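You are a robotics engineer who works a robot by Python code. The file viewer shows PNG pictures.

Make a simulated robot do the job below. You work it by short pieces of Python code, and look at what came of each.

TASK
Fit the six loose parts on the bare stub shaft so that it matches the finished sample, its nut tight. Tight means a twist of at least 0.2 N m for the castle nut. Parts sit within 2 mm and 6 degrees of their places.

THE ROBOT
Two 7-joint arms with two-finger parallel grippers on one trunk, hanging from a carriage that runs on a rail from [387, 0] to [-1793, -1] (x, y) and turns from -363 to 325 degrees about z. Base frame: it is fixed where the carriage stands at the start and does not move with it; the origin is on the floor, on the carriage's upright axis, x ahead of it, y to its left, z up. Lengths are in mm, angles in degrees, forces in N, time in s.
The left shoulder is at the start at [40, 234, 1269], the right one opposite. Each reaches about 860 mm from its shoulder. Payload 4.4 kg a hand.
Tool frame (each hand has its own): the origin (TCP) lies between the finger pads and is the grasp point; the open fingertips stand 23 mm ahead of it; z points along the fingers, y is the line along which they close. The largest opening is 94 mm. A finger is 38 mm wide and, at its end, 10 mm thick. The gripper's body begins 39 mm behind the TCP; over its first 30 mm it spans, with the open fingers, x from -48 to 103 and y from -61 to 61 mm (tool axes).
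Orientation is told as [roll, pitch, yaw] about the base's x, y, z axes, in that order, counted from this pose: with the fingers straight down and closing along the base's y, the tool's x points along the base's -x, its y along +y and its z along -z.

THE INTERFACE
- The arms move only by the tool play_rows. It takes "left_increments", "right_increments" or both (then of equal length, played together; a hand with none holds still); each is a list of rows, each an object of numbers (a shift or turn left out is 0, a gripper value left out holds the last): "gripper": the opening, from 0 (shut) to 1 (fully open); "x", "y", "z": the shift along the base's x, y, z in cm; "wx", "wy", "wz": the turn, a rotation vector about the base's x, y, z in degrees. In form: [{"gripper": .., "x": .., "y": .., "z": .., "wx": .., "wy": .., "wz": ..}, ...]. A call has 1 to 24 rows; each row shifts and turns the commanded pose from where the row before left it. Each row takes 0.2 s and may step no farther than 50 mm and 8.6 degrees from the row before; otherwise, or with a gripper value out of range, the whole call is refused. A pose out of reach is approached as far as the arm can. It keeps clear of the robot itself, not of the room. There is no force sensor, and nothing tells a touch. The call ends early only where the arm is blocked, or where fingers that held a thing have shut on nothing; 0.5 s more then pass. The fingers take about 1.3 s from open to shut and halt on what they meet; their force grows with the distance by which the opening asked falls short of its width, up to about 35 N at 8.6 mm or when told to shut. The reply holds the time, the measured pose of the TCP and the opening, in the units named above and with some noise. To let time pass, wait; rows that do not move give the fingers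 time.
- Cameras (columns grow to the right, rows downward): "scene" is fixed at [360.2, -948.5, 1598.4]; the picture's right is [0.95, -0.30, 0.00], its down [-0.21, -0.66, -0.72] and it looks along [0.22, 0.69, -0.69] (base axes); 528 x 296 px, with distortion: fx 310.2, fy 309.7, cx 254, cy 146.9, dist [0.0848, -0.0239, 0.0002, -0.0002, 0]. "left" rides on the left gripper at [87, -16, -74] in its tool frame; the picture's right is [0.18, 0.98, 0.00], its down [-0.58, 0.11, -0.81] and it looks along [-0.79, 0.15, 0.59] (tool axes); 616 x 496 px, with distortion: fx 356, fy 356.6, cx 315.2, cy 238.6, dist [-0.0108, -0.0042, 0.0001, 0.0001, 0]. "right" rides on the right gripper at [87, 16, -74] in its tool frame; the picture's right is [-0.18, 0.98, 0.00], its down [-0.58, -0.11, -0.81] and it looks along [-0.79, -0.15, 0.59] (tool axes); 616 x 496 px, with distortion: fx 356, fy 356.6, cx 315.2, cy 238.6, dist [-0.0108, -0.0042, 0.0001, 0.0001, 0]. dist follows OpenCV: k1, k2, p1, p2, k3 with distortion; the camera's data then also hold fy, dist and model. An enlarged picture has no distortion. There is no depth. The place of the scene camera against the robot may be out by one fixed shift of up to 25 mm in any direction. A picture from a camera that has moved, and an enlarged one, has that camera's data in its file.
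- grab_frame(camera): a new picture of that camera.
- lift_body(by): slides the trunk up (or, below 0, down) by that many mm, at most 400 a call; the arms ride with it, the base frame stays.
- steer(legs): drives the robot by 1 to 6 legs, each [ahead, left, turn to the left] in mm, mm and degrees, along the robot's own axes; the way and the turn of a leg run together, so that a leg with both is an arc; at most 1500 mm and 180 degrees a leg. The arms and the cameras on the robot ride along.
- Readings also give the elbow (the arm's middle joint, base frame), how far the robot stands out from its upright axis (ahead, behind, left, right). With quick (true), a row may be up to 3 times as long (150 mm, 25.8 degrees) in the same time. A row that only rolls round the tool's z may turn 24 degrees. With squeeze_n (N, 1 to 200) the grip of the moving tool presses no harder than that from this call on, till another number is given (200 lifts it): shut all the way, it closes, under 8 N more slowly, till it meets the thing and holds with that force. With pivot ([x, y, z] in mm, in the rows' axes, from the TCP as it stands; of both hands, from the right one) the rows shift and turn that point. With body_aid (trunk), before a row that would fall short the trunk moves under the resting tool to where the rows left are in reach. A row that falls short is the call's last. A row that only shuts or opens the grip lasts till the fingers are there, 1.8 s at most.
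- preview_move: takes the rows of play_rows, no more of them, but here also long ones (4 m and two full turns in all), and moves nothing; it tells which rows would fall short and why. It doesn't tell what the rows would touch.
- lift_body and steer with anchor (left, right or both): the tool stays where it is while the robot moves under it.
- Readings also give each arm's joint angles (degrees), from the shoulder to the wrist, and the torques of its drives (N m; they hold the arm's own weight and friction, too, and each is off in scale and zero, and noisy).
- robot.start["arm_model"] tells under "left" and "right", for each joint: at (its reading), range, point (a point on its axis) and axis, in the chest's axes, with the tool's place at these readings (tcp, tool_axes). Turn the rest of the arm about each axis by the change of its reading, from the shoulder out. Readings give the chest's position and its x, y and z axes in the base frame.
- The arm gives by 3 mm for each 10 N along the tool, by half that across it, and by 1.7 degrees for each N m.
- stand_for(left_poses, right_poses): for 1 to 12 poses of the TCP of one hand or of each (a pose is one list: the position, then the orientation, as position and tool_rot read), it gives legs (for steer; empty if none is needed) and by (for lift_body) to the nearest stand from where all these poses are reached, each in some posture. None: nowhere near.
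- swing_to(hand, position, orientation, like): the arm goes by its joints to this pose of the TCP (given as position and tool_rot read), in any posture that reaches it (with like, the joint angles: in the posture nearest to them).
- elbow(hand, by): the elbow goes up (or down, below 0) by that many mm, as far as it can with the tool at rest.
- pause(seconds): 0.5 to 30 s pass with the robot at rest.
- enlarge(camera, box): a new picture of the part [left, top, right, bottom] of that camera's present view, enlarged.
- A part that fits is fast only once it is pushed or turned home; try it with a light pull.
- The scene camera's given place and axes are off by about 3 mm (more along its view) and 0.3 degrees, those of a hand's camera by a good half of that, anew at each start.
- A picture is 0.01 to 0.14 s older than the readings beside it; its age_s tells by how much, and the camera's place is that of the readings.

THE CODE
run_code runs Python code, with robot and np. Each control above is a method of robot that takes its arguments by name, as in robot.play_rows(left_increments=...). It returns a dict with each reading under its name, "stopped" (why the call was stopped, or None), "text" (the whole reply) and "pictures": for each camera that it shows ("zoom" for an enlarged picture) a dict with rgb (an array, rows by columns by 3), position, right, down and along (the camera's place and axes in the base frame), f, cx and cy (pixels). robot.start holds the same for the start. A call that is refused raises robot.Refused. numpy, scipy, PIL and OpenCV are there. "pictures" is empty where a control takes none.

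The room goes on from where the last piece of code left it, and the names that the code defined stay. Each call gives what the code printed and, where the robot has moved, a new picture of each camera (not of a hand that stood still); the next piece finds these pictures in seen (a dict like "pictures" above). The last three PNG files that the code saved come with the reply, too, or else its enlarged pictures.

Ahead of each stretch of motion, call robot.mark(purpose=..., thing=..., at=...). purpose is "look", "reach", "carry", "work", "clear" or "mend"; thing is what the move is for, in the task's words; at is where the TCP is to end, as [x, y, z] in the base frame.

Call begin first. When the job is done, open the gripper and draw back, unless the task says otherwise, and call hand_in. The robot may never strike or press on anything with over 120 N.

Request:
begin()

```text
The code runs in /workdir/runs/start0.
t: 0.0
left_position: [448.1, 0.7, 1256.6]
left_tool_rot: [0.0, 0.0, 0.0]
left_opening: 94.1
left_joint angles: [89.4, 13.1, -64.3, 101.0, 94.6, -115.2, 88.8]
left_joint torques: [19.3, 0.77, 7.88, -0.17, -0.03, -0.29, -0.27]
left_elbow: [410.7, 290.8, 1278.3]
right_position: [308.6, -414.7, 1285.0]
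right_tool_rot: [0.0, 0.0, 0.0]
right_opening: 94.2
right_joint angles: [16.7, 118.7, -0.9, 127.1, 122.2, -86.6, 31.6]
right_joint torques: [5.89, 13.62, 7.75, -4.45, -0.01, -0.08, -0.01]
right_elbow: [18.2, -563.3, 1451.2]
trunk travel left (down, up): [-406.0, 364.0]
robot x, y, heading: [2.1, 0.8, -0.0]
stands out: [500.0, 94.0, 360.0, 647.0]
chest position: [-0.5, 0.6, 1268.9]
chest axes: [[1.0, 0.0, 0.0], [0.0, 1.0, 0.0], [0.0, 0.0, 1.0]]
at 0 s; pictures: scene, right, left
```

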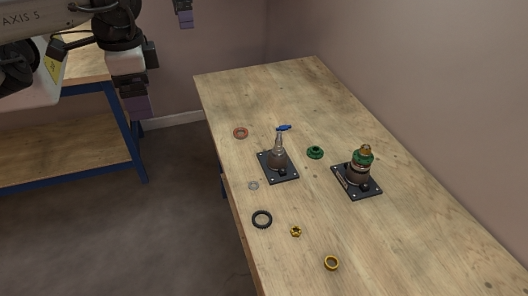

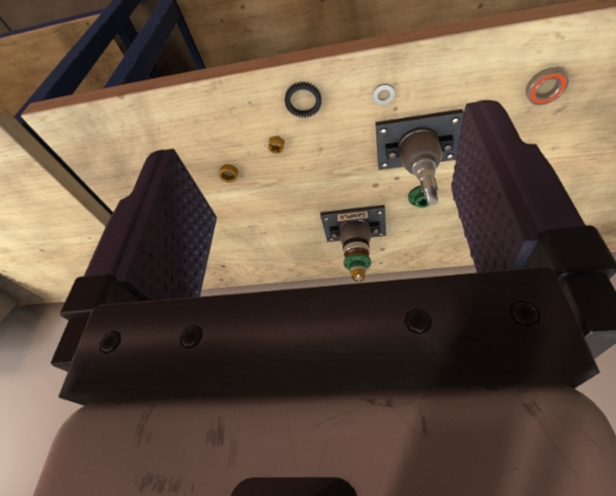

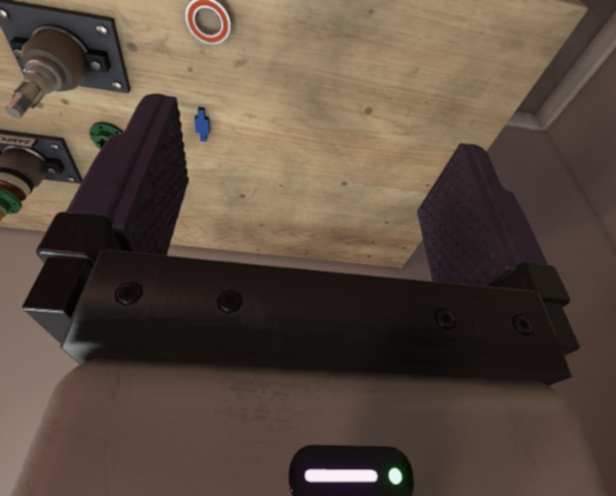

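```python
import numpy as np, cv2, os, json
from PIL import Image
print(robot.start.keys())
for k,v in robot.start['pictures'].items():
    print(k,{a:(b if a!='rgb' else b.shape) for a,b in v.items()})
print(json.dumps(robot.start['arm_model'],default=str))
def save(p,name):
    Image.fromarray(p['rgb'] if isinstance(p,dict) else p).save(name)
Z={}
def zoom(cam,box,name):
    r=robot.enlarge(camera=cam,box=box)
    p=r['pictures']['zoom']; Z[name]=p; save(p,name+'.png')
    print(name,p['rgb'].shape,{a:b for a,b in p.items() if a!='rgb'})
    return p
zoom('scene',[320,130,400,210],'s_sample')
zoom('scene',[225,115,305,195],'s_shaft')
zoom('scene',[240,190,350,280],'s_parts')
```

```text
dict_keys(['stopped', 'text', 't', 'left_position', 'left_tool_rot', 'left_opening', 'left_joint angles', 'left_joint torques', 'left_elbow', 'right_position', 'right_tool_rot', 'right_opening', 'right_joint angles', 'right_joint torques', 'right_elbow', 'trunk travel left (down, up)', 'robot x, y, heading', 'stands out', 'chest position', 'chest axes', 'pictures', 'arm_model'])
scene {'position': array([ 360.2, -948.5, 1598.4]), 'right': array([ 0.9535, -0.3014,  0.    ]), 'down': array([-0.2093, -0.6623, -0.7194]), 'along': array([ 0.2168,  0.6859, -0.6946]), 'f': 310.2, 'cx': 254.0, 'cy': 146.9, 'fy': 309.7, 'dist': array([ 0.0848, -0.0239,  0.0002, -0.0002,  0.    ]), 'model': 'radial', 'age_s': 0.112, 'rgb': (296, 528, 3)}
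right {'position': array([ 222.3, -397.2, 1360.5]), 'right': array([1.846e-01, 9.828e-01, 5.000e-04]), 'down': array([ 0.5801, -0.1094,  0.8071]), 'along': array([ 0.7933, -0.1487, -0.5904]), 'f': 356.0, 'cx': 315.2, 'cy': 238.6, 'fy': 356.6, 'dist': array([-0.0108, -0.0042,  0.0001,  0.0001,  0.    ]), 'model': 'radial', 'age_s': 0.104, 'rgb': (496, 616, 3)}
left {'position': array([ 361.8,  -16.4, 1329.9]), 'right': array([-0.1852,  0.9827,  0.0021]), 'down': array([0.5816, 0.1079, 0.8063]), 'along': array([ 0.7921,  0.1506, -0.5915]), 'f': 356.0, 'cx': 315.2, 'cy': 238.6, 'fy': 356.6, 'dist': array([-0.0108, -0.0042,  0.0001,  0.0001,  0.    ]), 'model': 'radial', 'age_s': 0.098, 'rgb': (496, 616, 3)}
{"left": {"at": [89.38, 13.11, -64.34, 100.96, 94.55, -115.17, 88.81], "range": [[-66.0, 170.0], [-23.0, 147.0], [-147.0, 147.0], [2.0, 144.0], [-164.0, 164.0], [-115.0, 115.0], [-172.0, 172.0]], "point": [[40.0, 161.4, 0.0], [40.0, 234.3, 0.0], [149.4, 259.8, -1.2], [411.3, 291.8, 9.6], [444.5, 199.3, 56.1], [448.9, -1.0, 150.1], [448.9, -1.0, 95.1]], "axis": [[0.0, -1.0, 0.0], [0.0108, 0.0, 0.9999], [-0.9739, -0.2268, 0.0105], [0.0885, -0.4217, -0.9024], [-0.02, 0.905, -0.4249], [-0.9998, -0.022, 0.0003], [0.0003, -0.0004, 1.0]], "slides": [false, false, false, false, false, false, false], "tcp": [448.9, -1.0, -11.9], "tool_axes": [[-1.0, -0.0012, 0.0003], [-0.0012, 1.0, 0.0004], [-0.0003, 0.0004, -1.0]]}, "right": {"at": [16.71, 118.71, -0.91, 127.09, 122.21, -86.64, 31.61], "range": [[-66.0, 170.0], [-23.0, 147.0], [-147.0, 147.0], [2.0, 144.0], [-164.0, 164.0], [-115.0, 115.0], [-172.0, 172.0]], "point": [[40.0, -161.4, 0.0], [40.0, -234.4, 0.0], [24.5, -332.9, 51.7], [18.4, -563.1, 180.9], [121.6, -530.6, 191.4], [309.9, -414.9, 178.4], [309.9, -414.9, 123.4]], "axis":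 [[0.0, -1.0, 0.0], [-0.9578, 0.0, -0.2875], [-0.1381, -0.8771, 0.4601], [-0.2368, 0.4803, 0.8445], [0.8504, 0.5228, -0.0588], [0.5237, -0.8519, 0.0003], [0.0, -0.0003, -1.0]], "slides": [false, false, false, false, false, false, false], "tcp": [309.9, -415.0, 16.4], "tool_axes": [[-1.0, 0.0006, 0.0], [0.0006, 1.0, -0.0003], [0.0, -0.0003, -1.0]]}}
s_sample (296, 528, 3) {'position': array([ 360.2, -948.5, 1598.4]), 'right': array([ 0.9535, -0.3014,  0.    ]), 'down': array([-0.2093, -0.6623, -0.7194]), 'along': array([ 0.2168,  0.6859, -0.6946]), 'f': 1154.7, 'cx': -125.3, 'cy': 62.6, 'age_s': 0.112}
s_shaft (296, 528, 3) {'position': array([ 360.2, -948.5, 1598.4]), 'right': array([ 0.9535, -0.3014,  0.    ]), 'down': array([-0.2093, -0.6623, -0.7194]), 'along': array([ 0.2168,  0.6859, -0.6946]), 'f': 1148.9, 'cx': 223.3, 'cy': 118.1, 'age_s': 0.112}
s_parts (296, 528, 3) {'position': array([ 360.2, -948.5, 1598.4]), 'right': array([ 0.9535, -0.3014,  0.    ]), 'down': array([-0.2093, -0.6623, -0.7194]), 'along': array([ 0.2168,  0.6859, -0.6946]), 'f': 1037.0, 'cx': 128.2, 'cy': -143.2, 'age_s': 0.112}
at 0 s; pictures: s_sample.png, s_shaft.png, s_parts.png
```

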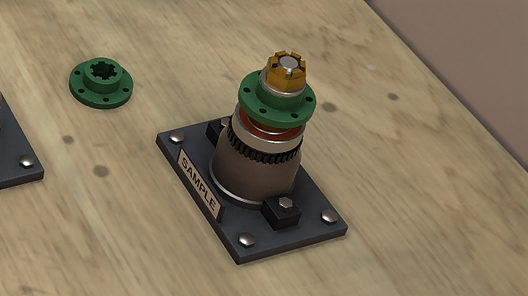

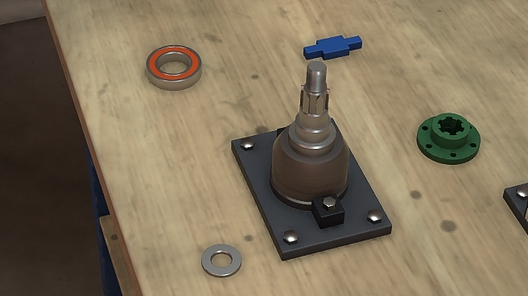

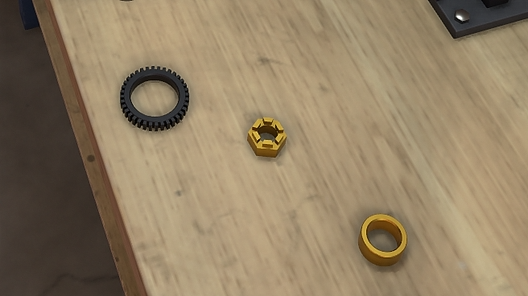

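```python
zoom('scene',[338,138,386,188],'s_sample2')
zoom('right',[310,195,400,290],'r_sample')
zoom('right',[370,105,470,215],'r_shaft')
```

```text
s_sample2 (296, 528, 3) {'position': array([ 360.2, -948.5, 1598.4]), 'right': array([ 0.9535, -0.3014,  0.    ]), 'down': array([-0.2093, -0.6623, -0.7194]), 'along': array([ 0.2168,  0.6859, -0.6946]), 'f': 1847.2, 'cx': -372.0, 'cy': 52.7, 'age_s': 0.112}
r_sample (500, 616, 3) {'position': array([ 222.3, -397.2, 1360.5]), 'right': array([1.846e-01, 9.828e-01, 5.000e-04]), 'down': array([ 0.5801, -0.1094,  0.8071]), 'along': array([ 0.7933, -0.1487, -0.5904]), 'f': 1877.6, 'cx': 97.9, 'cy': 229.7, 'age_s': 0.104}
r_shaft (500, 616, 3) {'position': array([ 222.3, -397.2, 1360.5]), 'right': array([1.846e-01, 9.828e-01, 5.000e-04]), 'down': array([ 0.5801, -0.1094,  0.8071]), 'along': array([ 0.7933, -0.1487, -0.5904]), 'f': 1614.7, 'cx': -168.9, 'cy': 607.2, 'age_s': 0.104}
at 0 s; pictures: s_sample2.png, r_sample.png, r_shaft.png
```

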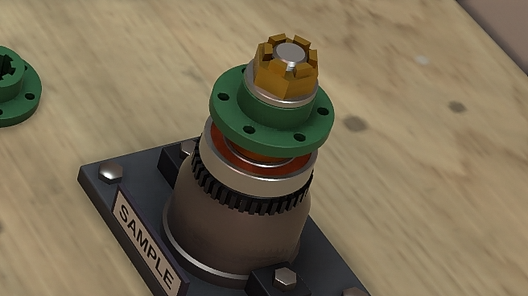

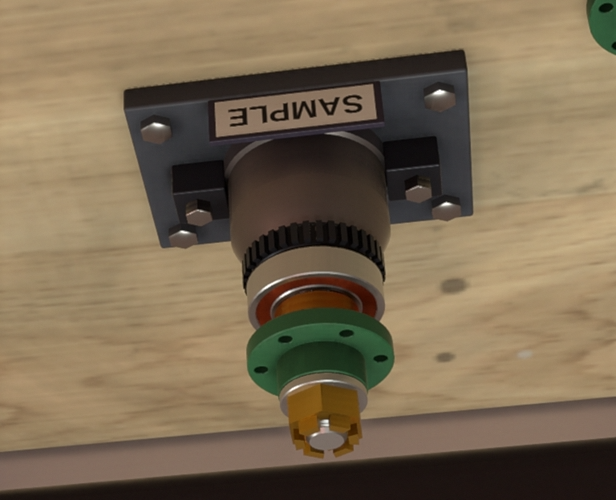

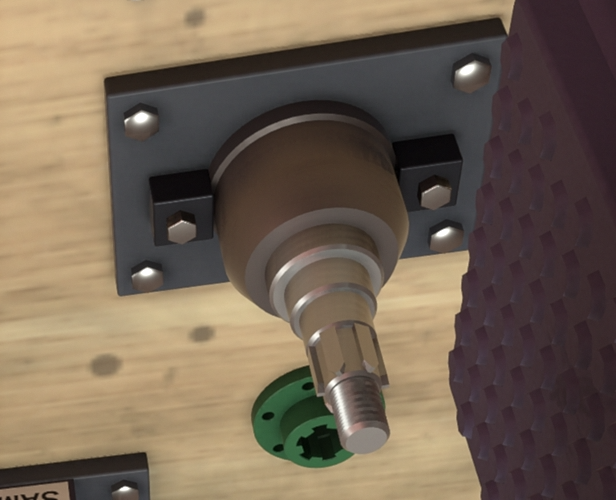

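```python
zoom('left',[0,10,130,130],'l_shaft')
zoom('left',[0,125,100,225],'l_sample')
zoom('left',[160,0,260,150],'l_blue')
```

```text
l_shaft (500, 616, 3) {'position': array([ 361.8,  -16.4, 1329.9]), 'right': array([-0.1852,  0.9827,  0.0021]), 'down': array([0.5816, 0.1079, 0.8063]), 'along': array([ 0.7921,  0.1506, -0.5915]), 'f': 1435.6, 'cx': 1307.3, 'cy': 939.6, 'age_s': 0.098}
l_sample (500, 616, 3) {'position': array([ 361.8,  -16.4, 1329.9]), 'right': array([-0.1852,  0.9827,  0.0021]), 'down': array([0.5816, 0.1079, 0.8063]), 'along': array([ 0.7921,  0.1506, -0.5915]), 'f': 1758.6, 'cx': 1601.5, 'cy': 567.9, 'age_s': 0.098}
l_blue (500, 616, 3) {'position': array([ 361.8,  -16.4, 1329.9]), 'right': array([-0.1852,  0.9827,  0.0021]), 'down': array([0.5816, 0.1079, 0.8063]), 'along': array([ 0.7921,  0.1506, -0.5915]), 'f': 1173.1, 'cx': 657.0, 'cy': 792.3, 'age_s': 0.098}
at 0 s; pictures: l_shaft.png, l_sample.png, l_blue.png
```

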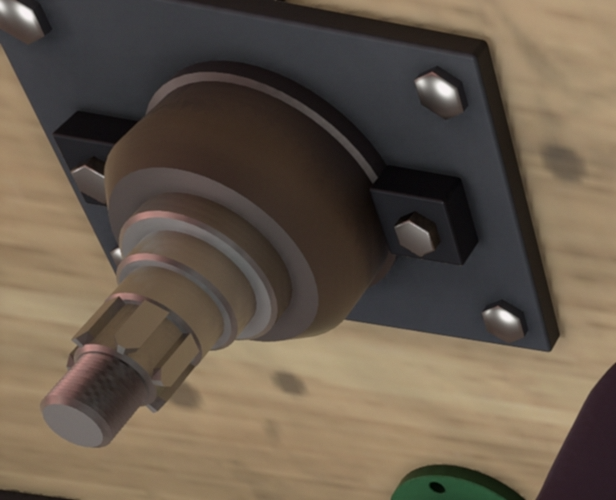

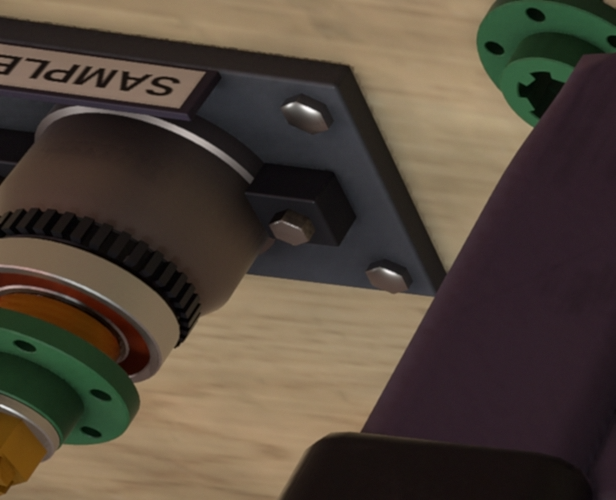

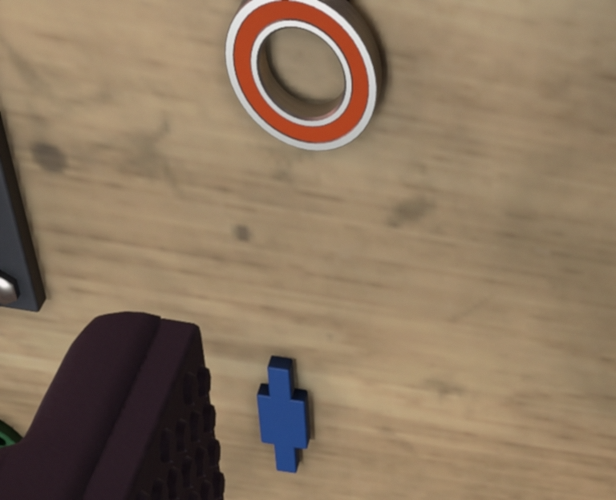

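```python
def camR(p):
    R=np.array([p['right'],p['down'],p['along']],float)
    U,S,Vt=np.linalg.svd(R); return U@Vt
def proj(p,X):
    X=np.atleast_2d(np.array(X,float)); q=(X-p['position'])@camR(p).T
    x=q[:,0]/q[:,2]; y=q[:,1]/q[:,2]
    if 'dist' in p:
        k1,k2,p1,p2,k3=p['dist']; r2=x*x+y*y; s=1+k1*r2+k2*r2*r2+k3*r2**3
        x,y=x*s+2*p1*x*y+p2*(r2+2*x*x), y*s+p1*(r2+2*y*y)+2*p2*x*y
    return np.c_[p['f']*x+p['cx'],p.get('fy',p['f'])*y+p['cy']]
def ray(p,uv):
    uv=np.atleast_2d(np.array(uv,float))
    if 'dist' in p:
        K=np.array([[p['f'],0,p['cx']],[0,p['fy'],p['cy']],[0,0,1]])
        n=cv2.undistortPoints(uv.reshape(-1,1,2),K,np.array(p['dist'])).reshape(-1,2)
    else:
        n=(uv-[p['cx'],p['cy']])/p['f']
    d=np.c_[n,np.ones(len(n))]@camR(p)
    return d/np.linalg.norm(d,axis=1,keepdims=True)
def onz(p,uv,z):
    d=ray(p,uv); t=(z-p['position'][2])/d[:,2]
    return p['position']+d*t[:,None]
def tri(obs):
    A=np.zeros((3,3)); b=np.zeros(3)
    for p,uv in obs:
        d=ray(p,uv)[0]; M=np.eye(3)-np.outer(d,d); A+=M; b+=M@p['position']
    X=np.linalg.solve(A,b)
    return X,[float(np.linalg.norm(np.cross(X-p['position'],ray(p,uv)[0]))) for p,uv in obs]
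np.set_printoptions(precision=2,suppress=True)
print('tip',tri([(Z['r_shaft'],(367,439)),(Z['l_shaft'],(75,425))]))
print('tip3',tri([(Z['r_shaft'],(367,439)),(Z['l_shaft'],(75,425)),(Z['s_shaft'],(316,67))]))
print('bolt',tri([(Z['r_shaft'],(471,73)),(Z['l_shaft'],(440,92))]))
print('bolt',tri([(Z['r_shaft'],(446,237)),(Z['l_shaft'],(504,321))]))
print('bolt',tri([(Z['r_shaft'],(435,194)),(Z['l_shaft'],(413,237))]))
zoom('right',[275,70,335,130],'r_ring')
zoom('right',[205,125,295,195],'r_nut')
zoom('scene',[291,128,339,176],'s_hub')
```

```text
tip (array([ 646.27, -295.26,  996.56]), [3.0820713125665415, 3.082071312566431])
tip3 (array([ 648.24, -299.44,  988.04]), [9.503014708181869, 0.991576944622844, 10.369261204155062])
bolt (array([ 607.63, -237.41,  866.7 ]), [2.649488199359289, 2.649488199359411])
bolt (array([ 683.11, -237.55,  867.08]), [3.158659349200852, 3.158659349200786])
bolt (array([ 645.39, -249.66,  884.76]), [2.4545892444992967, 2.4545892444991155])
r_ring (500, 616, 3) {'position': array([ 222.3, -397.2, 1360.5]), 'right': array([0.18, 0.98, 0.  ]), 'down': array([ 0.58, -0.11,  0.81]), 'along': array([ 0.79, -0.15, -0.59]), 'f': 2955.8, 'cx': 393.1, 'cy': 1401.9, 'age_s': 0.104}
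r_nut (500, 616, 3) {'position': array([ 222.3, -397.2, 1360.5]), 'right': array([0.18, 0.98, 0.  ]), 'down': array([ 0.58, -0.11,  0.81]), 'along': array([ 0.79, -0.15, -0.59]), 'f': 2427.5, 'cx': 753.5, 'cy': 786.4, 'age_s': 0.104}
s_hub (296, 528, 3) {'position': array([ 360.2, -948.5, 1598.4]), 'right': array([ 0.95, -0.3 ,  0.  ]), 'down': array([-0.21, -0.66, -0.72]), 'along': array([ 0.22,  0.69, -0.69]), 'f': 1912.2, 'cx': -110.3, 'cy': 116.7, 'age_s': 0.112}
at 0 s; pictures: r_ring.png, r_nut.png, s_hub.png
```

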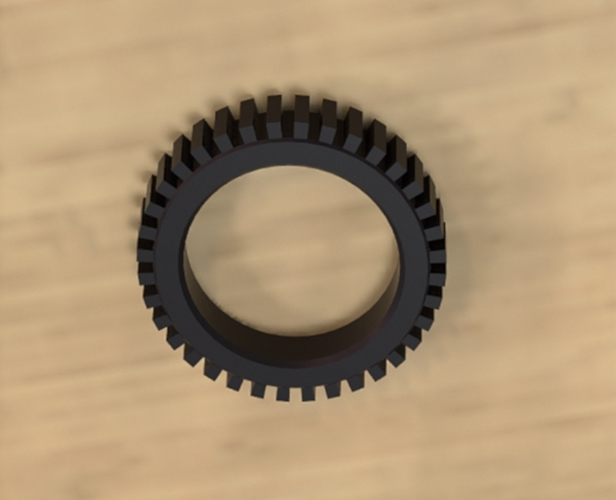

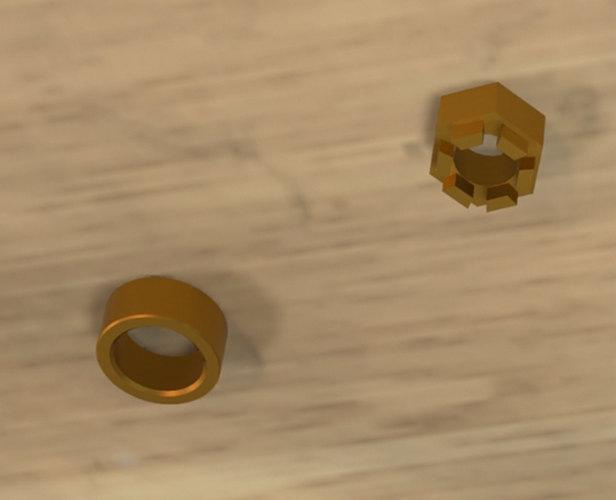

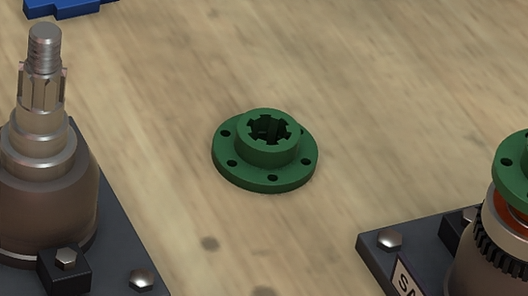

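```python
np.set_printoptions(precision=4,suppress=True)
for i in range(6):
    r=robot.grab_frame(camera='right'); p=r['pictures']['right']
    print(p['position'],p['right'],p['along'],p['age_s'])
print(r['text']); print(r.keys())
zoom('scene',[60,30,190,130],'s_hand')
zoom('scene',[160,0,208,40],'s_lhand')
zoom('right',[360,70,410,120],'r_washer')
```

```text
[ 222.3 -397.2 1360.5] [0.1846 0.9828 0.0005] [ 0.7933 -0.1487 -0.5904] 0.104
[ 222.3 -397.2 1360.5] [0.1846 0.9828 0.0005] [ 0.7933 -0.1487 -0.5904] 0.104
[ 222.3 -397.2 1360.5] [0.1846 0.9828 0.0005] [ 0.7933 -0.1487 -0.5904] 0.104
[ 222.3 -397.2 1360.5] [0.1846 0.9828 0.0005] [ 0.7933 -0.1487 -0.5904] 0.104
[ 222.3 -397.2 1360.5] [0.1846 0.9828 0.0005] [ 0.7933 -0.1487 -0.5904] 0.104
[ 222.3 -397.2 1360.5] [0.1846 0.9828 0.0005] [ 0.7933 -0.1487 -0.5904] 0.104
taken
dict_keys(['stopped', 'text', 'taken', 'pictures'])
s_hand (296, 528, 3) {'position': array([ 360.2, -948.5, 1598.4]), 'right': array([ 0.9535, -0.3014,  0.    ]), 'down': array([-0.2093, -0.6623, -0.7194]), 'along': array([ 0.2168,  0.6859, -0.6946]), 'f': 928.1, 'cx': 640.4, 'cy': 345.3, 'age_s': 0.112}
s_lhand (296, 528, 3) {'position': array([ 360.2, -948.5, 1598.4]), 'right': array([ 0.9535, -0.3014,  0.    ]), 'down': array([-0.2093, -0.6623, -0.7194]), 'along': array([ 0.2168,  0.6859, -0.6946]), 'f': 2349.9, 'cx': 785.1, 'cy': 1094.3, 'age_s': 0.112}
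r_washer (500, 616, 3) {'position': array([ 222.3, -397.2, 1360.5]), 'right': array([0.1846, 0.9828, 0.0005]), 'down': array([ 0.5801, -0.1094,  0.8071]), 'along': array([ 0.7933, -0.1487, -0.5904]), 'f': 3541.0, 'cx': -388.2, 'cy': 1680.3, 'age_s': 0.104}
at 0 s; pictures: s_hand.png, s_lhand.png, r_washer.png
```

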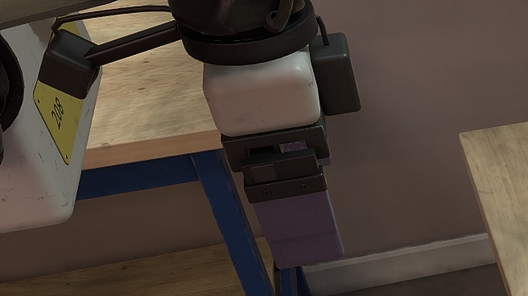

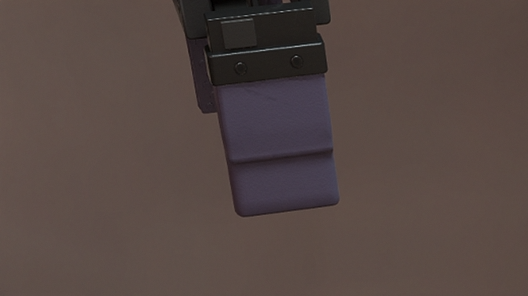

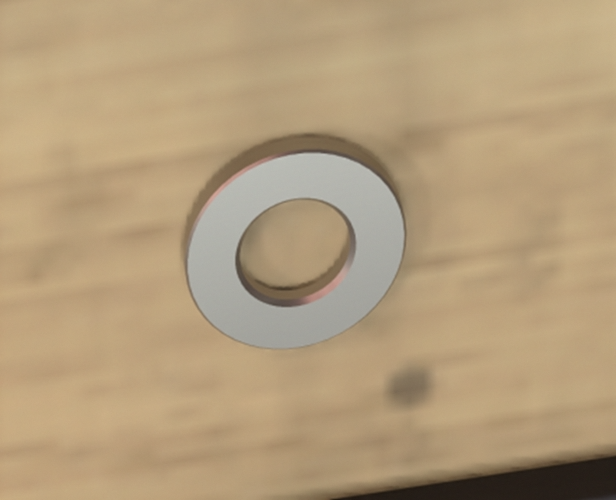

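```python
import time, pickle
def mosaic(cam,box=None,s=4.0):
    base=robot.grab_frame(camera=cam)['pictures'][cam]
    H,W=base['rgb'].shape[:2]
    if box is None: box=[0,0,W,H]
    l,t,r_,b=box
    f=base['f']*s; cx=(base['cx']-l)*s; cy=(base['cy']-t)*s
    OW,OH=int((r_-l)*s),int((b-t)*s)
    acc=np.zeros((OH,OW,3),np.float32); wt=np.zeros((OH,OW),np.float32)
    tw,th=int(W/s),int(H/s)
    nx=max(1,int(np.ceil((r_-l-tw)/(tw*0.85)))+1); ny=max(1,int(np.ceil((b-t-th)/(th*0.85)))+1)
    xs=np.linspace(l,r_-tw,nx) if nx>1 else [(l+r_-tw)/2]; ys=np.linspace(t,b-th,ny) if ny>1 else [(t+b-th)/2]
    for x in xs:
        for y in ys:
            x0=int(np.clip(round(x),0,W-tw)); y0=int(np.clip(round(y),0,H-th))
            p=robot.enlarge(camera=cam,box=[x0,y0,x0+tw,y0+th])['pictures']['zoom']
            k=f/p['f']; M=np.array([[k,0,cx-k*p['cx']],[0,k,cy-k*p['cy']]])
            h,w=p['rgb'].shape[:2]
            ww=np.minimum(np.minimum(np.arange(h),np.arange(h)[::-1])[:,None],np.minimum(np.arange(w),np.arange(w)[::-1])[None,:]).astype(np.float32)
            ww=np.clip(ww-1,0,30)
            a=cv2.warpAffine(p['rgb'].astype(np.float32),M,(OW,OH),flags=cv2.INTER_CUBIC); w_=cv2.warpAffine(ww,M,(OW,OH))
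            acc+=a*w_[...,None]; wt+=w_
    out={k:np.array(base[k]) for k in ('position','right','down','along')}
    out.update(f=f,cx=cx,cy=cy,rgb=np.clip(acc/np.maximum(wt,1e-6)[...,None],0,255).astype(np.uint8))
    return out
t0=time.time()
M={}
M['s0']=mosaic('scene',[190,60,470,296],6)
M['r0']=mosaic('right',[0,0,616,310],4)
M['l0']=mosaic('left',[0,0,616,280],4)
print(time.time()-t0)
for k in M: save(M[k],k+'.png')
```

```text
40.17658257484436
at 0 s; pictures: s0.png
```

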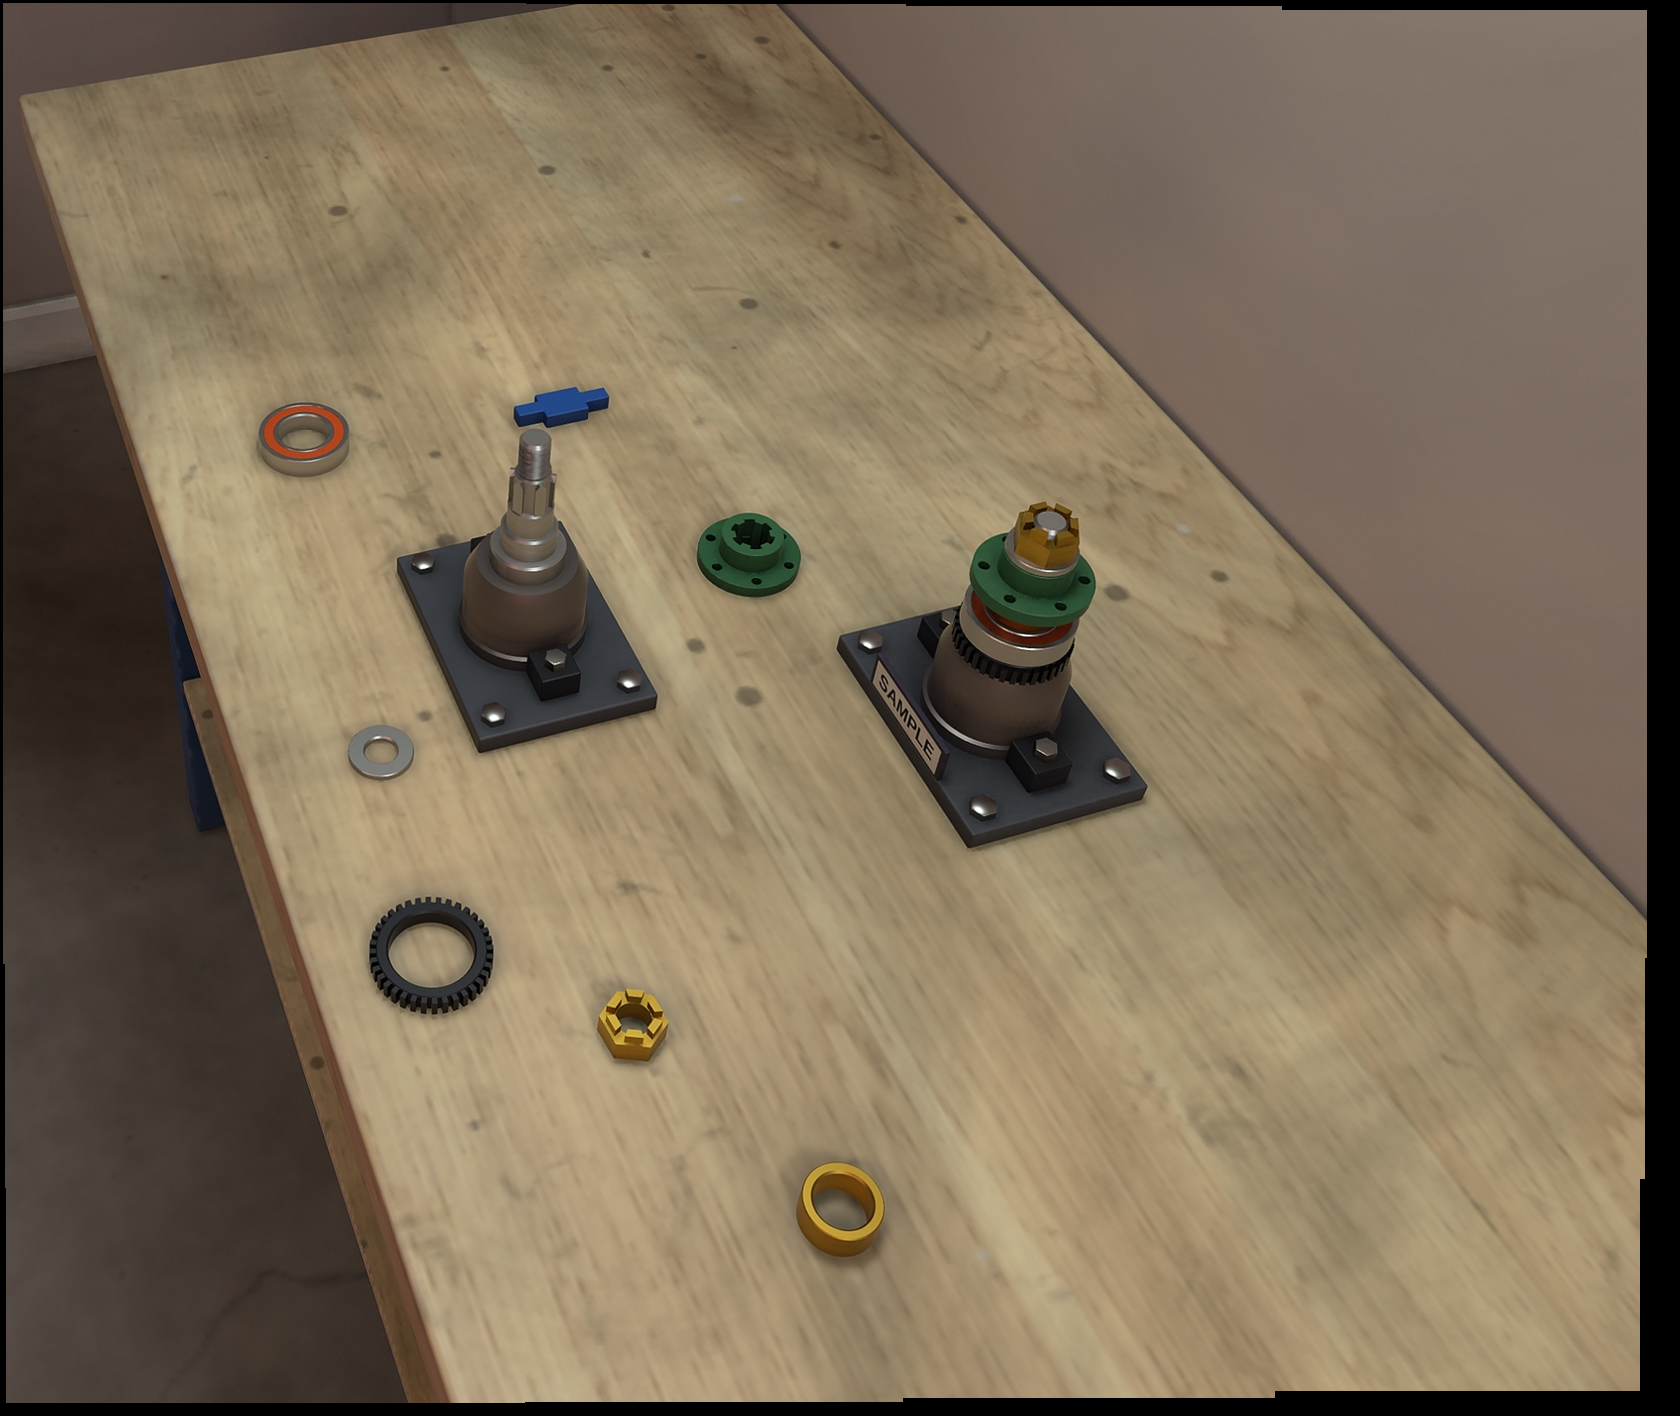

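```python
from scipy.spatial.transform import Rotation as Rot
from scipy.optimize import least_squares
def ortho(p,z,x0,x1,y0,y1,res=0.5):
    xs=np.arange(x0,x1,res); ys=np.arange(y0,y1,res)
    XX,YY=np.meshgrid(xs,ys,indexing='ij')
    P=np.c_[XX.ravel(),YY.ravel(),np.full(XX.size,z)]
    uv=proj(p,P).astype(np.float32)
    uv[((P-p['position'])@p['along'])<5]=-10
    return cv2.remap(p['rgb'],uv[:,0].reshape(XX.shape),uv[:,1].reshape(XX.shape),cv2.INTER_LINEAR)
O={k:ortho(M[k],853,480,1150,-850,400,1.0) for k in M}
save(np.vstack([cv2.resize(O[k],None,fx=.7,fy=.7,interpolation=cv2.INTER_AREA) for k in O]),'o.png')
```

```text
at 0 s; pictures: o.png
```

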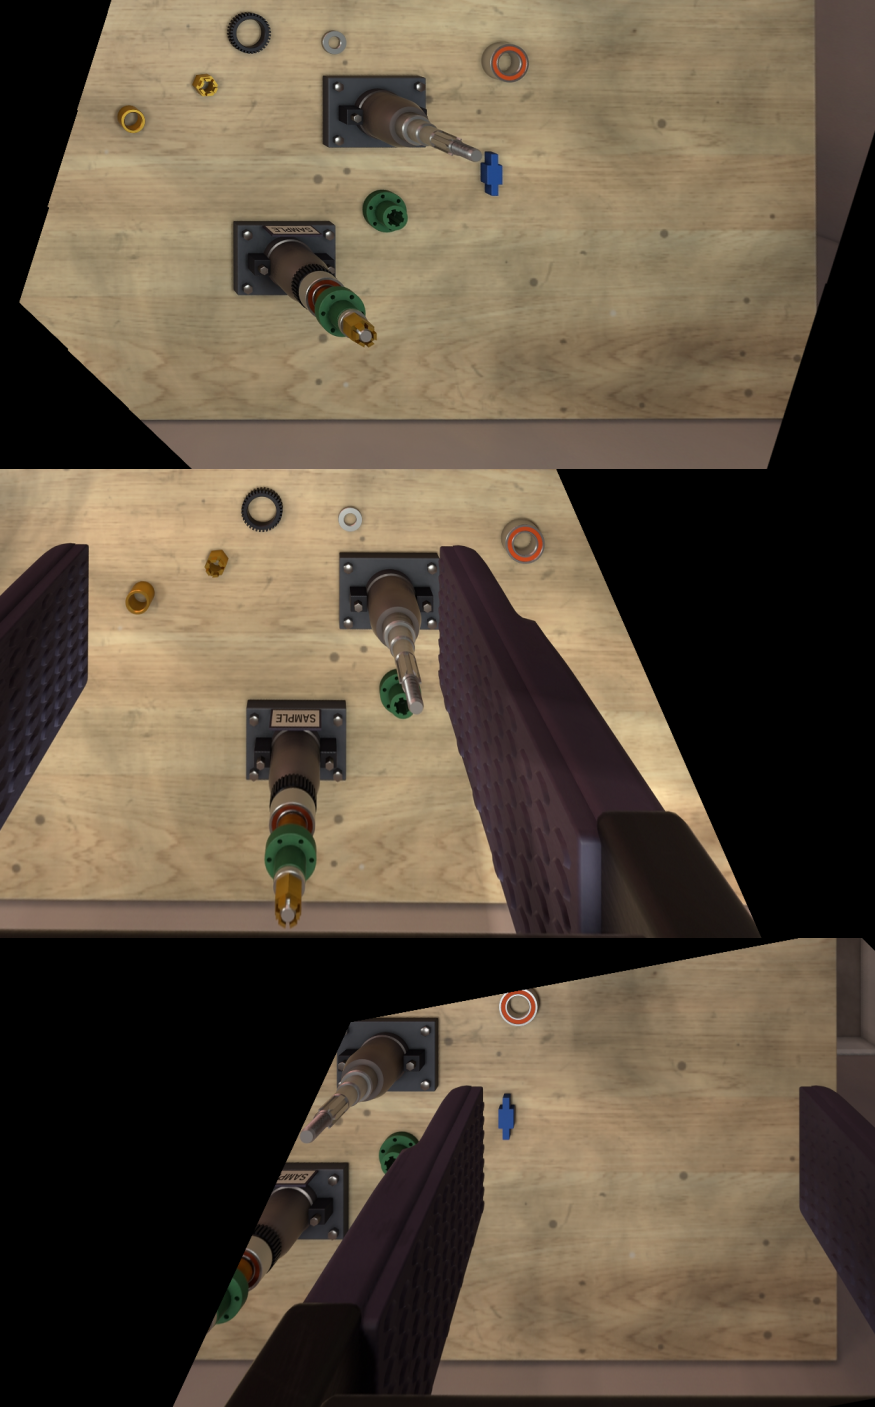

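```python
def hp(im,s1=1.0,s2=8):
    g=np.log(im.astype(np.float32).mean(2)+5)
    return cv2.GaussianBlur(g,(0,0),s1)-cv2.GaussianBlur(g,(0,0),s2)
def woodmask(im):
    f=im.astype(np.float32); r,g,b=f[...,0],f[...,1],f[...,2]
    m=(r>70)&(g/(r+1)>0.72)&(g/(r+1)<0.95)&(b/(g+1)>0.58)&(b/(g+1)<0.86)
    m=cv2.morphologyEx(m.astype(np.uint8),cv2.MORPH_CLOSE,np.ones((5,5),np.uint8))
    return cv2.erode(m,np.ones((15,15),np.uint8))>0
def match(pa,pb,z,reg,res=1.0,w=24,sr=35,step=20,thr=0.75):
    A=ortho(pa,z,*reg,res); B=ortho(pb,z,*reg,res)
    a,b=hp(A),hp(B); ma,mb=woodmask(A),woodmask(B); out=[]
    for i in range(w,a.shape[0]-w,step):
        for j in range(w,a.shape[1]-w,step):
            if not ma[i-w:i+w+1,j-w:j+w+1].all(): continue
            i0,j0=max(0,i-w-sr),max(0,j-w-sr)
            S=b[i0:i+w+sr+1,j0:j+w+sr+1]
            c=cv2.matchTemplate(S,a[i-w:i+w+1,j-w:j+w+1],cv2.TM_CCOEFF_NORMED)
            u,v=np.unravel_index(c.argmax(),c.shape)
            if c[u,v]<thr or u in(0,c.shape[0]-1) or v in(0,c.shape[1]-1): continue
            ii,jj=i0+u+w,j0+v+w
            if not mb[ii-w:ii+w+1,jj-w:jj+w+1].all(): continue
            du=0.5*(c[u-1,v]-c[u+1,v])/(c[u-1,v]-2*c[u,v]+c[u+1,v]); dv=0.5*(c[u,v-1]-c[u,v+1])/(c[u,v-1]-2*c[u,v]+c[u,v+1])
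            Pa=[reg[0]+i*res,reg[2]+j*res,z]; Pb=[reg[0]+(ii+du)*res,reg[2]+(jj+dv)*res,z]
            out.append(np.r_[proj(pa,Pa)[0],proj(pb,Pb)[0]])
    return np.array(out)
reg=(470,1090,-850,350)
MT={}
for a,b in [('s0','r0'),('s0','l0'),('r0','l0')]:
    MT[a,b]=match(M[a],M[b],853,reg); print(a,b,len(MT[a,b]))
def adj(p,d):
    q=dict(p); R=Rot.from_rotvec(np.radians(d[3:6])).as_matrix(); C=camR(p)@R.T
    q['position']=p['position']+d[:3]; q['right'],q['down'],q['along']=C
    return q
keys=['s0','r0','l0']
def res(x):
    C={k:adj(M[k],x[6*i:6*i+6]) for i,k in enumerate(keys)}; z=x[18]; out=[]
    for (a,b),m in MT.items():
        if len(m): out.append(((onz(C[a],m[:,:2],z)-onz(C[b],m[:,2:],z))[:,:2]/0.3).ravel())
    out+= [x[0:3]/15,x[3:6]/.3,x[6:9]/1.5,x[9:12]/.2,x[12:15]/1.5,x[15:18]/.2]
    return np.concatenate(out)
s=least_squares(res,np.r_[np.zeros(18),853],loss='soft_l1')
print(s.x[:18].reshape(3,6),s.x[18],np.median(abs(s.fun)))
print(np.sqrt(np.diag(np.linalg.inv(s.jac.T@s.jac))))
C={k:adj(M[k],s.x[6*i:6*i+6]) for i,k in enumerate(keys)}; ZT=s.x[18]; X0=s.x.copy()
```

```text
s0 r0 307
s0 l0 481
r0 l0 9
[[ 3.8838 37.001  -2.7415  0.0686  0.1974 -0.0998]
 [ 2.3779  3.0228 -3.332  -0.1737  0.2129  0.0663]
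 [-2.6578 -9.7417  3.7892 -0.0954  0.0506 -0.1088]] 866.8327810720266 0.2488053233999684
[ 4.0344 15.8209  7.7716  0.0127  0.0143  0.1424  3.3375  4.9586  4.1915
  0.0113  0.0134  0.1422  3.5314 11.3315  4.2836  0.0175  0.0203  0.1423
 14.8108]
at 0 s; pictures: none, as the robot has not moved
```

```python
def rob(r): return np.sign(r)*np.sqrt(2*(np.sqrt(1+r*r)-1))
def res(x):
    C={k:adj(M[k],x[6*i:6*i+6]) for i,k in enumerate(keys)}; z=x[18]; out=[]
    for (a,b),m in MT.items():
        if len(m): out.append(rob(((onz(C[a],m[:,:2],z)-onz(C[b],m[:,2:],z))[:,:2]/0.3).ravel()))
    out+= [x[0:3]/12,x[3:6]/.3,camR(M['r0'])@x[6:9]/[1.8,1.8,3],x[9:12]/.2,camR(M['l0'])@x[12:15]/[1.8,1.8,3],x[15:18]/.2]
    return np.concatenate(out)
s=least_squares(res,np.r_[np.zeros(18),853])
print(s.x[:18].reshape(3,6),s.x[18],np.median(abs(s.fun)))
print(np.sqrt(np.diag(np.linalg.inv(s.jac.T@s.jac))))
print(camR(M['r0'])@s.x[6:9],camR(M['l0'])@s.x[12:15])
C={k:adj(M[k],s.x[6*i:6*i+6]) for i,k in enumerate(keys)}; ZT=s.x[18]; X0=s.x.copy()
def cz(name):
    i={'s':0,'r':1,'l':2}[name[0]]; return adj(Z[name],X0[6*i:6*i+6])
print('tip',tri([(cz('r_shaft'),(367,439)),(cz('l_shaft'),(75,425))]))
print('tip3',tri([(cz('r_shaft'),(367,439)),(cz('l_shaft'),(75,425)),(cz('s_shaft'),(316,67))]))
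print('bolt',tri([(cz('r_shaft'),(471,73)),(cz('l_shaft'),(440,92))]))
print('bolt',tri([(cz('r_shaft'),(446,237)),(cz('l_shaft'),(504,321))]))
print('bolt',tri([(cz('r_shaft'),(435,194)),(cz('l_shaft'),(413,237))]))
```

```text
[[ 5.8483 24.8433  2.7652  0.0686  0.1979 -0.03  ]
 [ 0.711   1.7802 -2.9315 -0.1741  0.2132  0.1357]
 [-1.9075 -2.9303  3.6884 -0.096   0.0509 -0.0396]] 856.7268131795986 0.25184593769869046
[2.4478 4.505  2.1309 0.0119 0.0132 0.1221 1.8642 1.6665 1.5983 0.0104
 0.0125 0.1219 1.9717 1.7775 1.6164 0.0163 0.0189 0.1221 3.5701]
[ 1.8794 -2.1484  2.03  ] [-2.5185  1.5484 -4.1339]
tip (array([ 639.5423, -296.1072, 1000.8359]), [0.08506581517437842, 0.0850658151744625])
tip3 (array([ 639.4582, -296.2607, 1000.5435]), [0.2714711167233534, 0.33581006342768205, 0.5615402239596534])
bolt (array([ 601.875 , -239.5157,  871.4034]), [0.032715935657018025, 0.03271593565706746])
bolt (array([ 676.4838, -239.435 ,  871.7369]), [0.13092035923312964, 0.13092035923322334])
bolt (array([ 639.0862, -251.4597,  889.4971]), [0.4083252461534153, 0.40832524615341226])
at 0 s; pictures: none, as the robot has not moved
```

```python
SH=np.array([639.5,-296.2])
def virt(p,X,f=None,size=(700,900),mm=0.15,up=(0,0,1)):
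    # a virtual upright camera at the same place, looking at X
    d=np.array(X,float)-p['position']; D=np.linalg.norm(d); d/=D
    r=np.cross(d,up); r/=np.linalg.norm(r); dn=np.cross(d,r)
    q=dict(position=p['position'],right=r,down=dn,along=d,f=f or D/mm,cx=size[0]/2,cy=size[1]/2)
    U,V=np.meshgrid(np.arange(size[0]),np.arange(size[1]))
    uv=proj(p,q['position']+ray(q,np.c_[U.ravel(),V.ravel()])*100).astype(np.float32)
    q['rgb']=cv2.remap(p['rgb'],uv[:,0].reshape(U.shape),uv[:,1].reshape(U.shape),cv2.INTER_CUBIC)
    return q
def circ(c,r,n=90,R=None):
    a=np.linspace(0,2*np.pi,n,endpoint=False); P=np.c_[r*np.cos(a),r*np.sin(a),0*a]
    return np.array(c,float)+(P if R is None else P@R.T)
def dots(im,p,P,col=(0,255,255),rad=1):
    for u,v in proj(p,P): 
        if abs(u)<1e4 and abs(v)<1e4: cv2.circle(im,(int(round(u*16)),int(round(v*16))),int(rad*16),col,-1,cv2.LINE_AA,4)
def gam(im,g=0.7): return (255*(im/255.)**g).astype(np.uint8)
def axis_ticks(q,xy,z0,z1):
    im=gam(q['rgb'])
    for z in range(z0,z1+1,5):
        u,v=proj(q,[*xy,z])[0]; cv2.line(im,(int(u)-4,int(v)),(int(u)+4,int(v)),(0,255,255),1)
        if z%10==0: cv2.putText(im,str(z),(int(u)+6,int(v)+4),0,0.35,(0,255,255),1)
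    return im
V={k:virt(C[k],[*SH,955],size=(520,760),mm=0.14) for k in keys}
Image.fromarray(np.hstack([axis_ticks(V[k],SH,900,1000) for k in keys])).save('v.png')
```

```text
at 0 s; pictures: v.png
```

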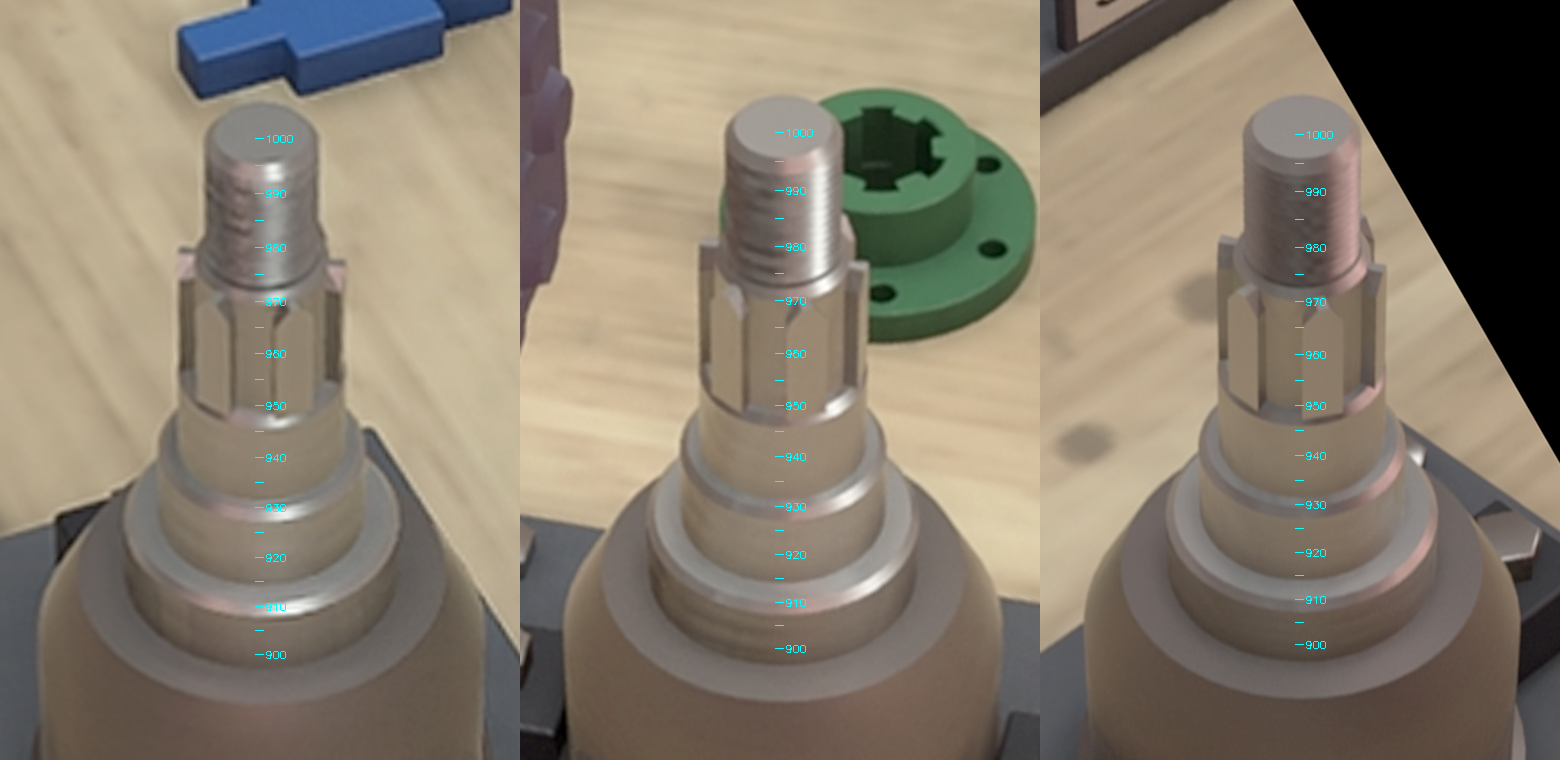

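```python
SH=np.array([639.6,-296.4])
prof=[(6.5,1000.5),(7.8,999.2),(7.8,980),(11.7,958.5),(11.7,943),(14.7,942),(14.7,929),(19.7,928),(19.7,916.5),(26.5,916.5)]
def over(q,items,g=0.7):
    im=gam(q['rgb'],g)
    for P in items: dots(im,q,P,rad=0.8)
    return im
Image.fromarray(np.hstack([over(V[k],[circ([*SH,z],r,40) for r,z in prof]) for k in keys])).save('v.png')
print(tri([(cz('r_sample'),(326,440)),(cz('s_sample2'),(289,53))]))
SA=tri([(cz('r_sample'),(326,440)),(cz('s_sample2'),(289,53))])[0][:2]
VS={k:virt(C[k],[*SA,955],size=(520,760),mm=0.14) for k in keys}
Image.fromarray(np.hstack([axis_ticks(VS[k],SA,900,1000) for k in keys])).save('v2.png')
```

```text
(array([ 845.6138, -424.5599, 1001.0258]), [0.19646906789485843, 0.19646906789521543])
at 0 s; pictures: v.png, v2.png
```

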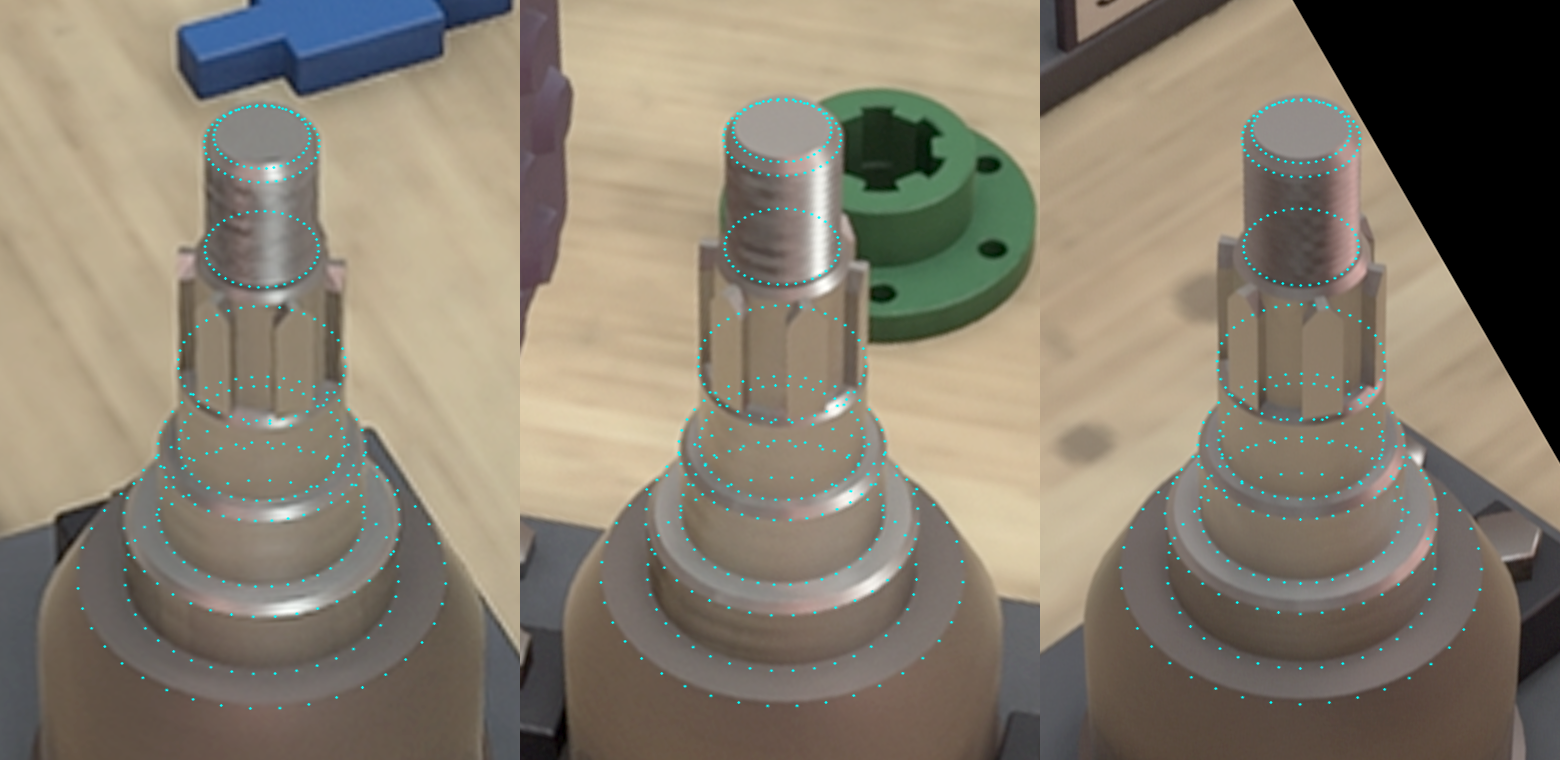

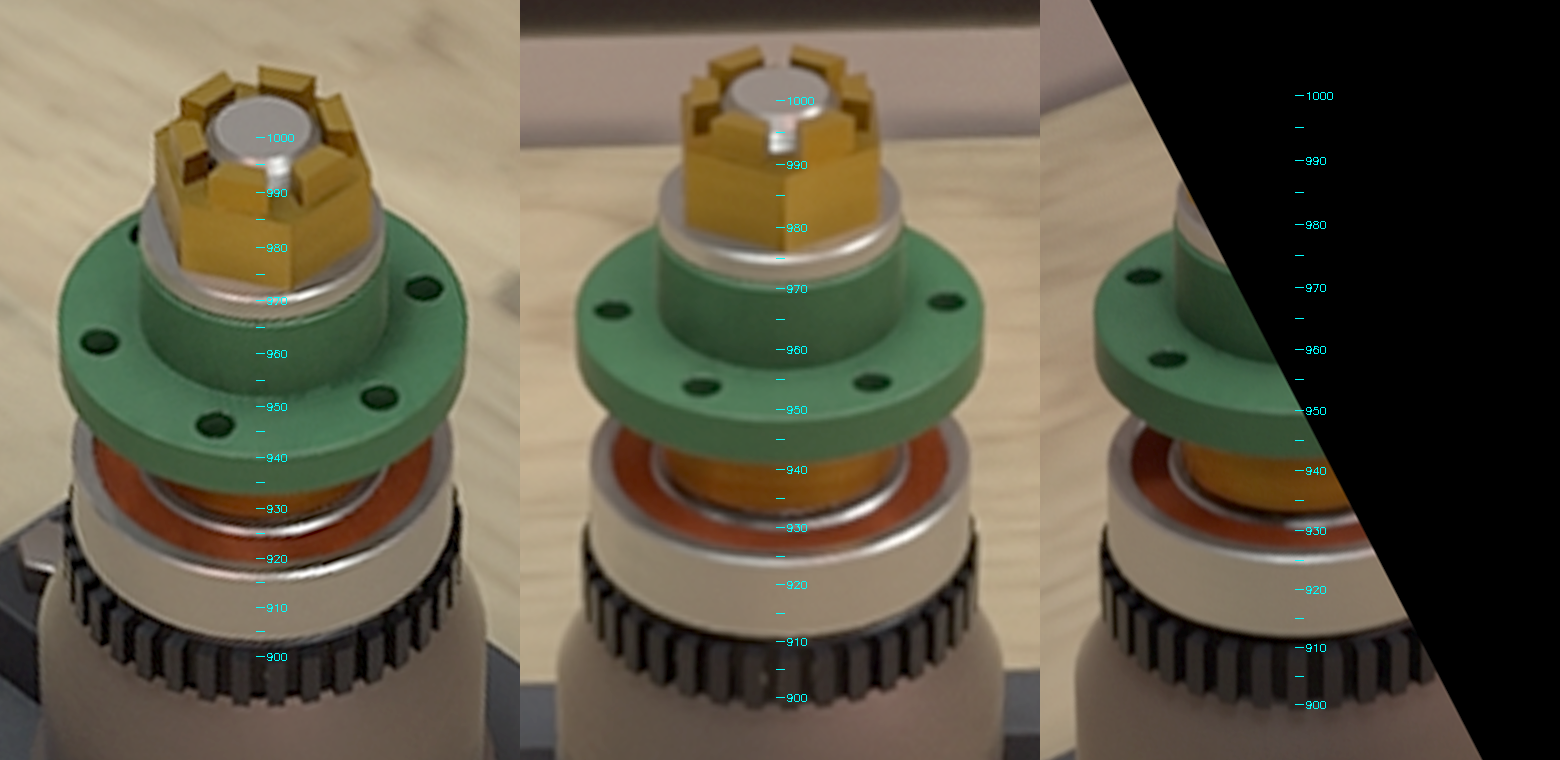

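```python
guess={'ring':(431,950,11),'bearing':(304,432,14),'spacer':(843,1201,16),'hub':(752,535,22),'washer':(381,751,4),'nut':(634,1017,15)}
P0={}
for k,(u,v,h) in guess.items():
    P0[k]=onz(C['s0'],(u,v),ZT+h)[0][:2]; print(k,P0[k])
shape={'ring':[(20.3,12),(26.5,12),(29,11),(20.3,0)],'bearing':[(27.5,14),(15.3,14),(27.5,0)],'spacer':[(16.5,16),(12.3,16),(16.5,0)],
       'hub':[(28,0),(28,7),(17,22),(17,7)],'washer':[(16.5,4),(8.5,4),(16.5,0)],'nut':[(15,0),(15,12),(8.3,12)]}
rows=[]
for c in ['s0','r0']:
    rows.append([over(virt(C[c],[*P0[k],ZT+7],size=(480,420),mm=0.14),[circ([*P0[k],ZT+h],r,36) for r,h in shape[k]]) for k in guess])
save(np.vstack([np.hstack(r[:3]) for r in rows]),'p1.png'); save(np.vstack([np.hstack(r[3:]) for r in rows]),'p2.png')
```

```text
ring [ 528.0269 -474.5922]
bearing [ 569.7333 -113.9747]
spacer [ 649.1864 -641.8046]
hub [ 780.3493 -282.0433]
washer [ 542.8862 -351.2173]
nut [ 601.6306 -536.964 ]
at 0 s; pictures: p1.png, p2.png
```

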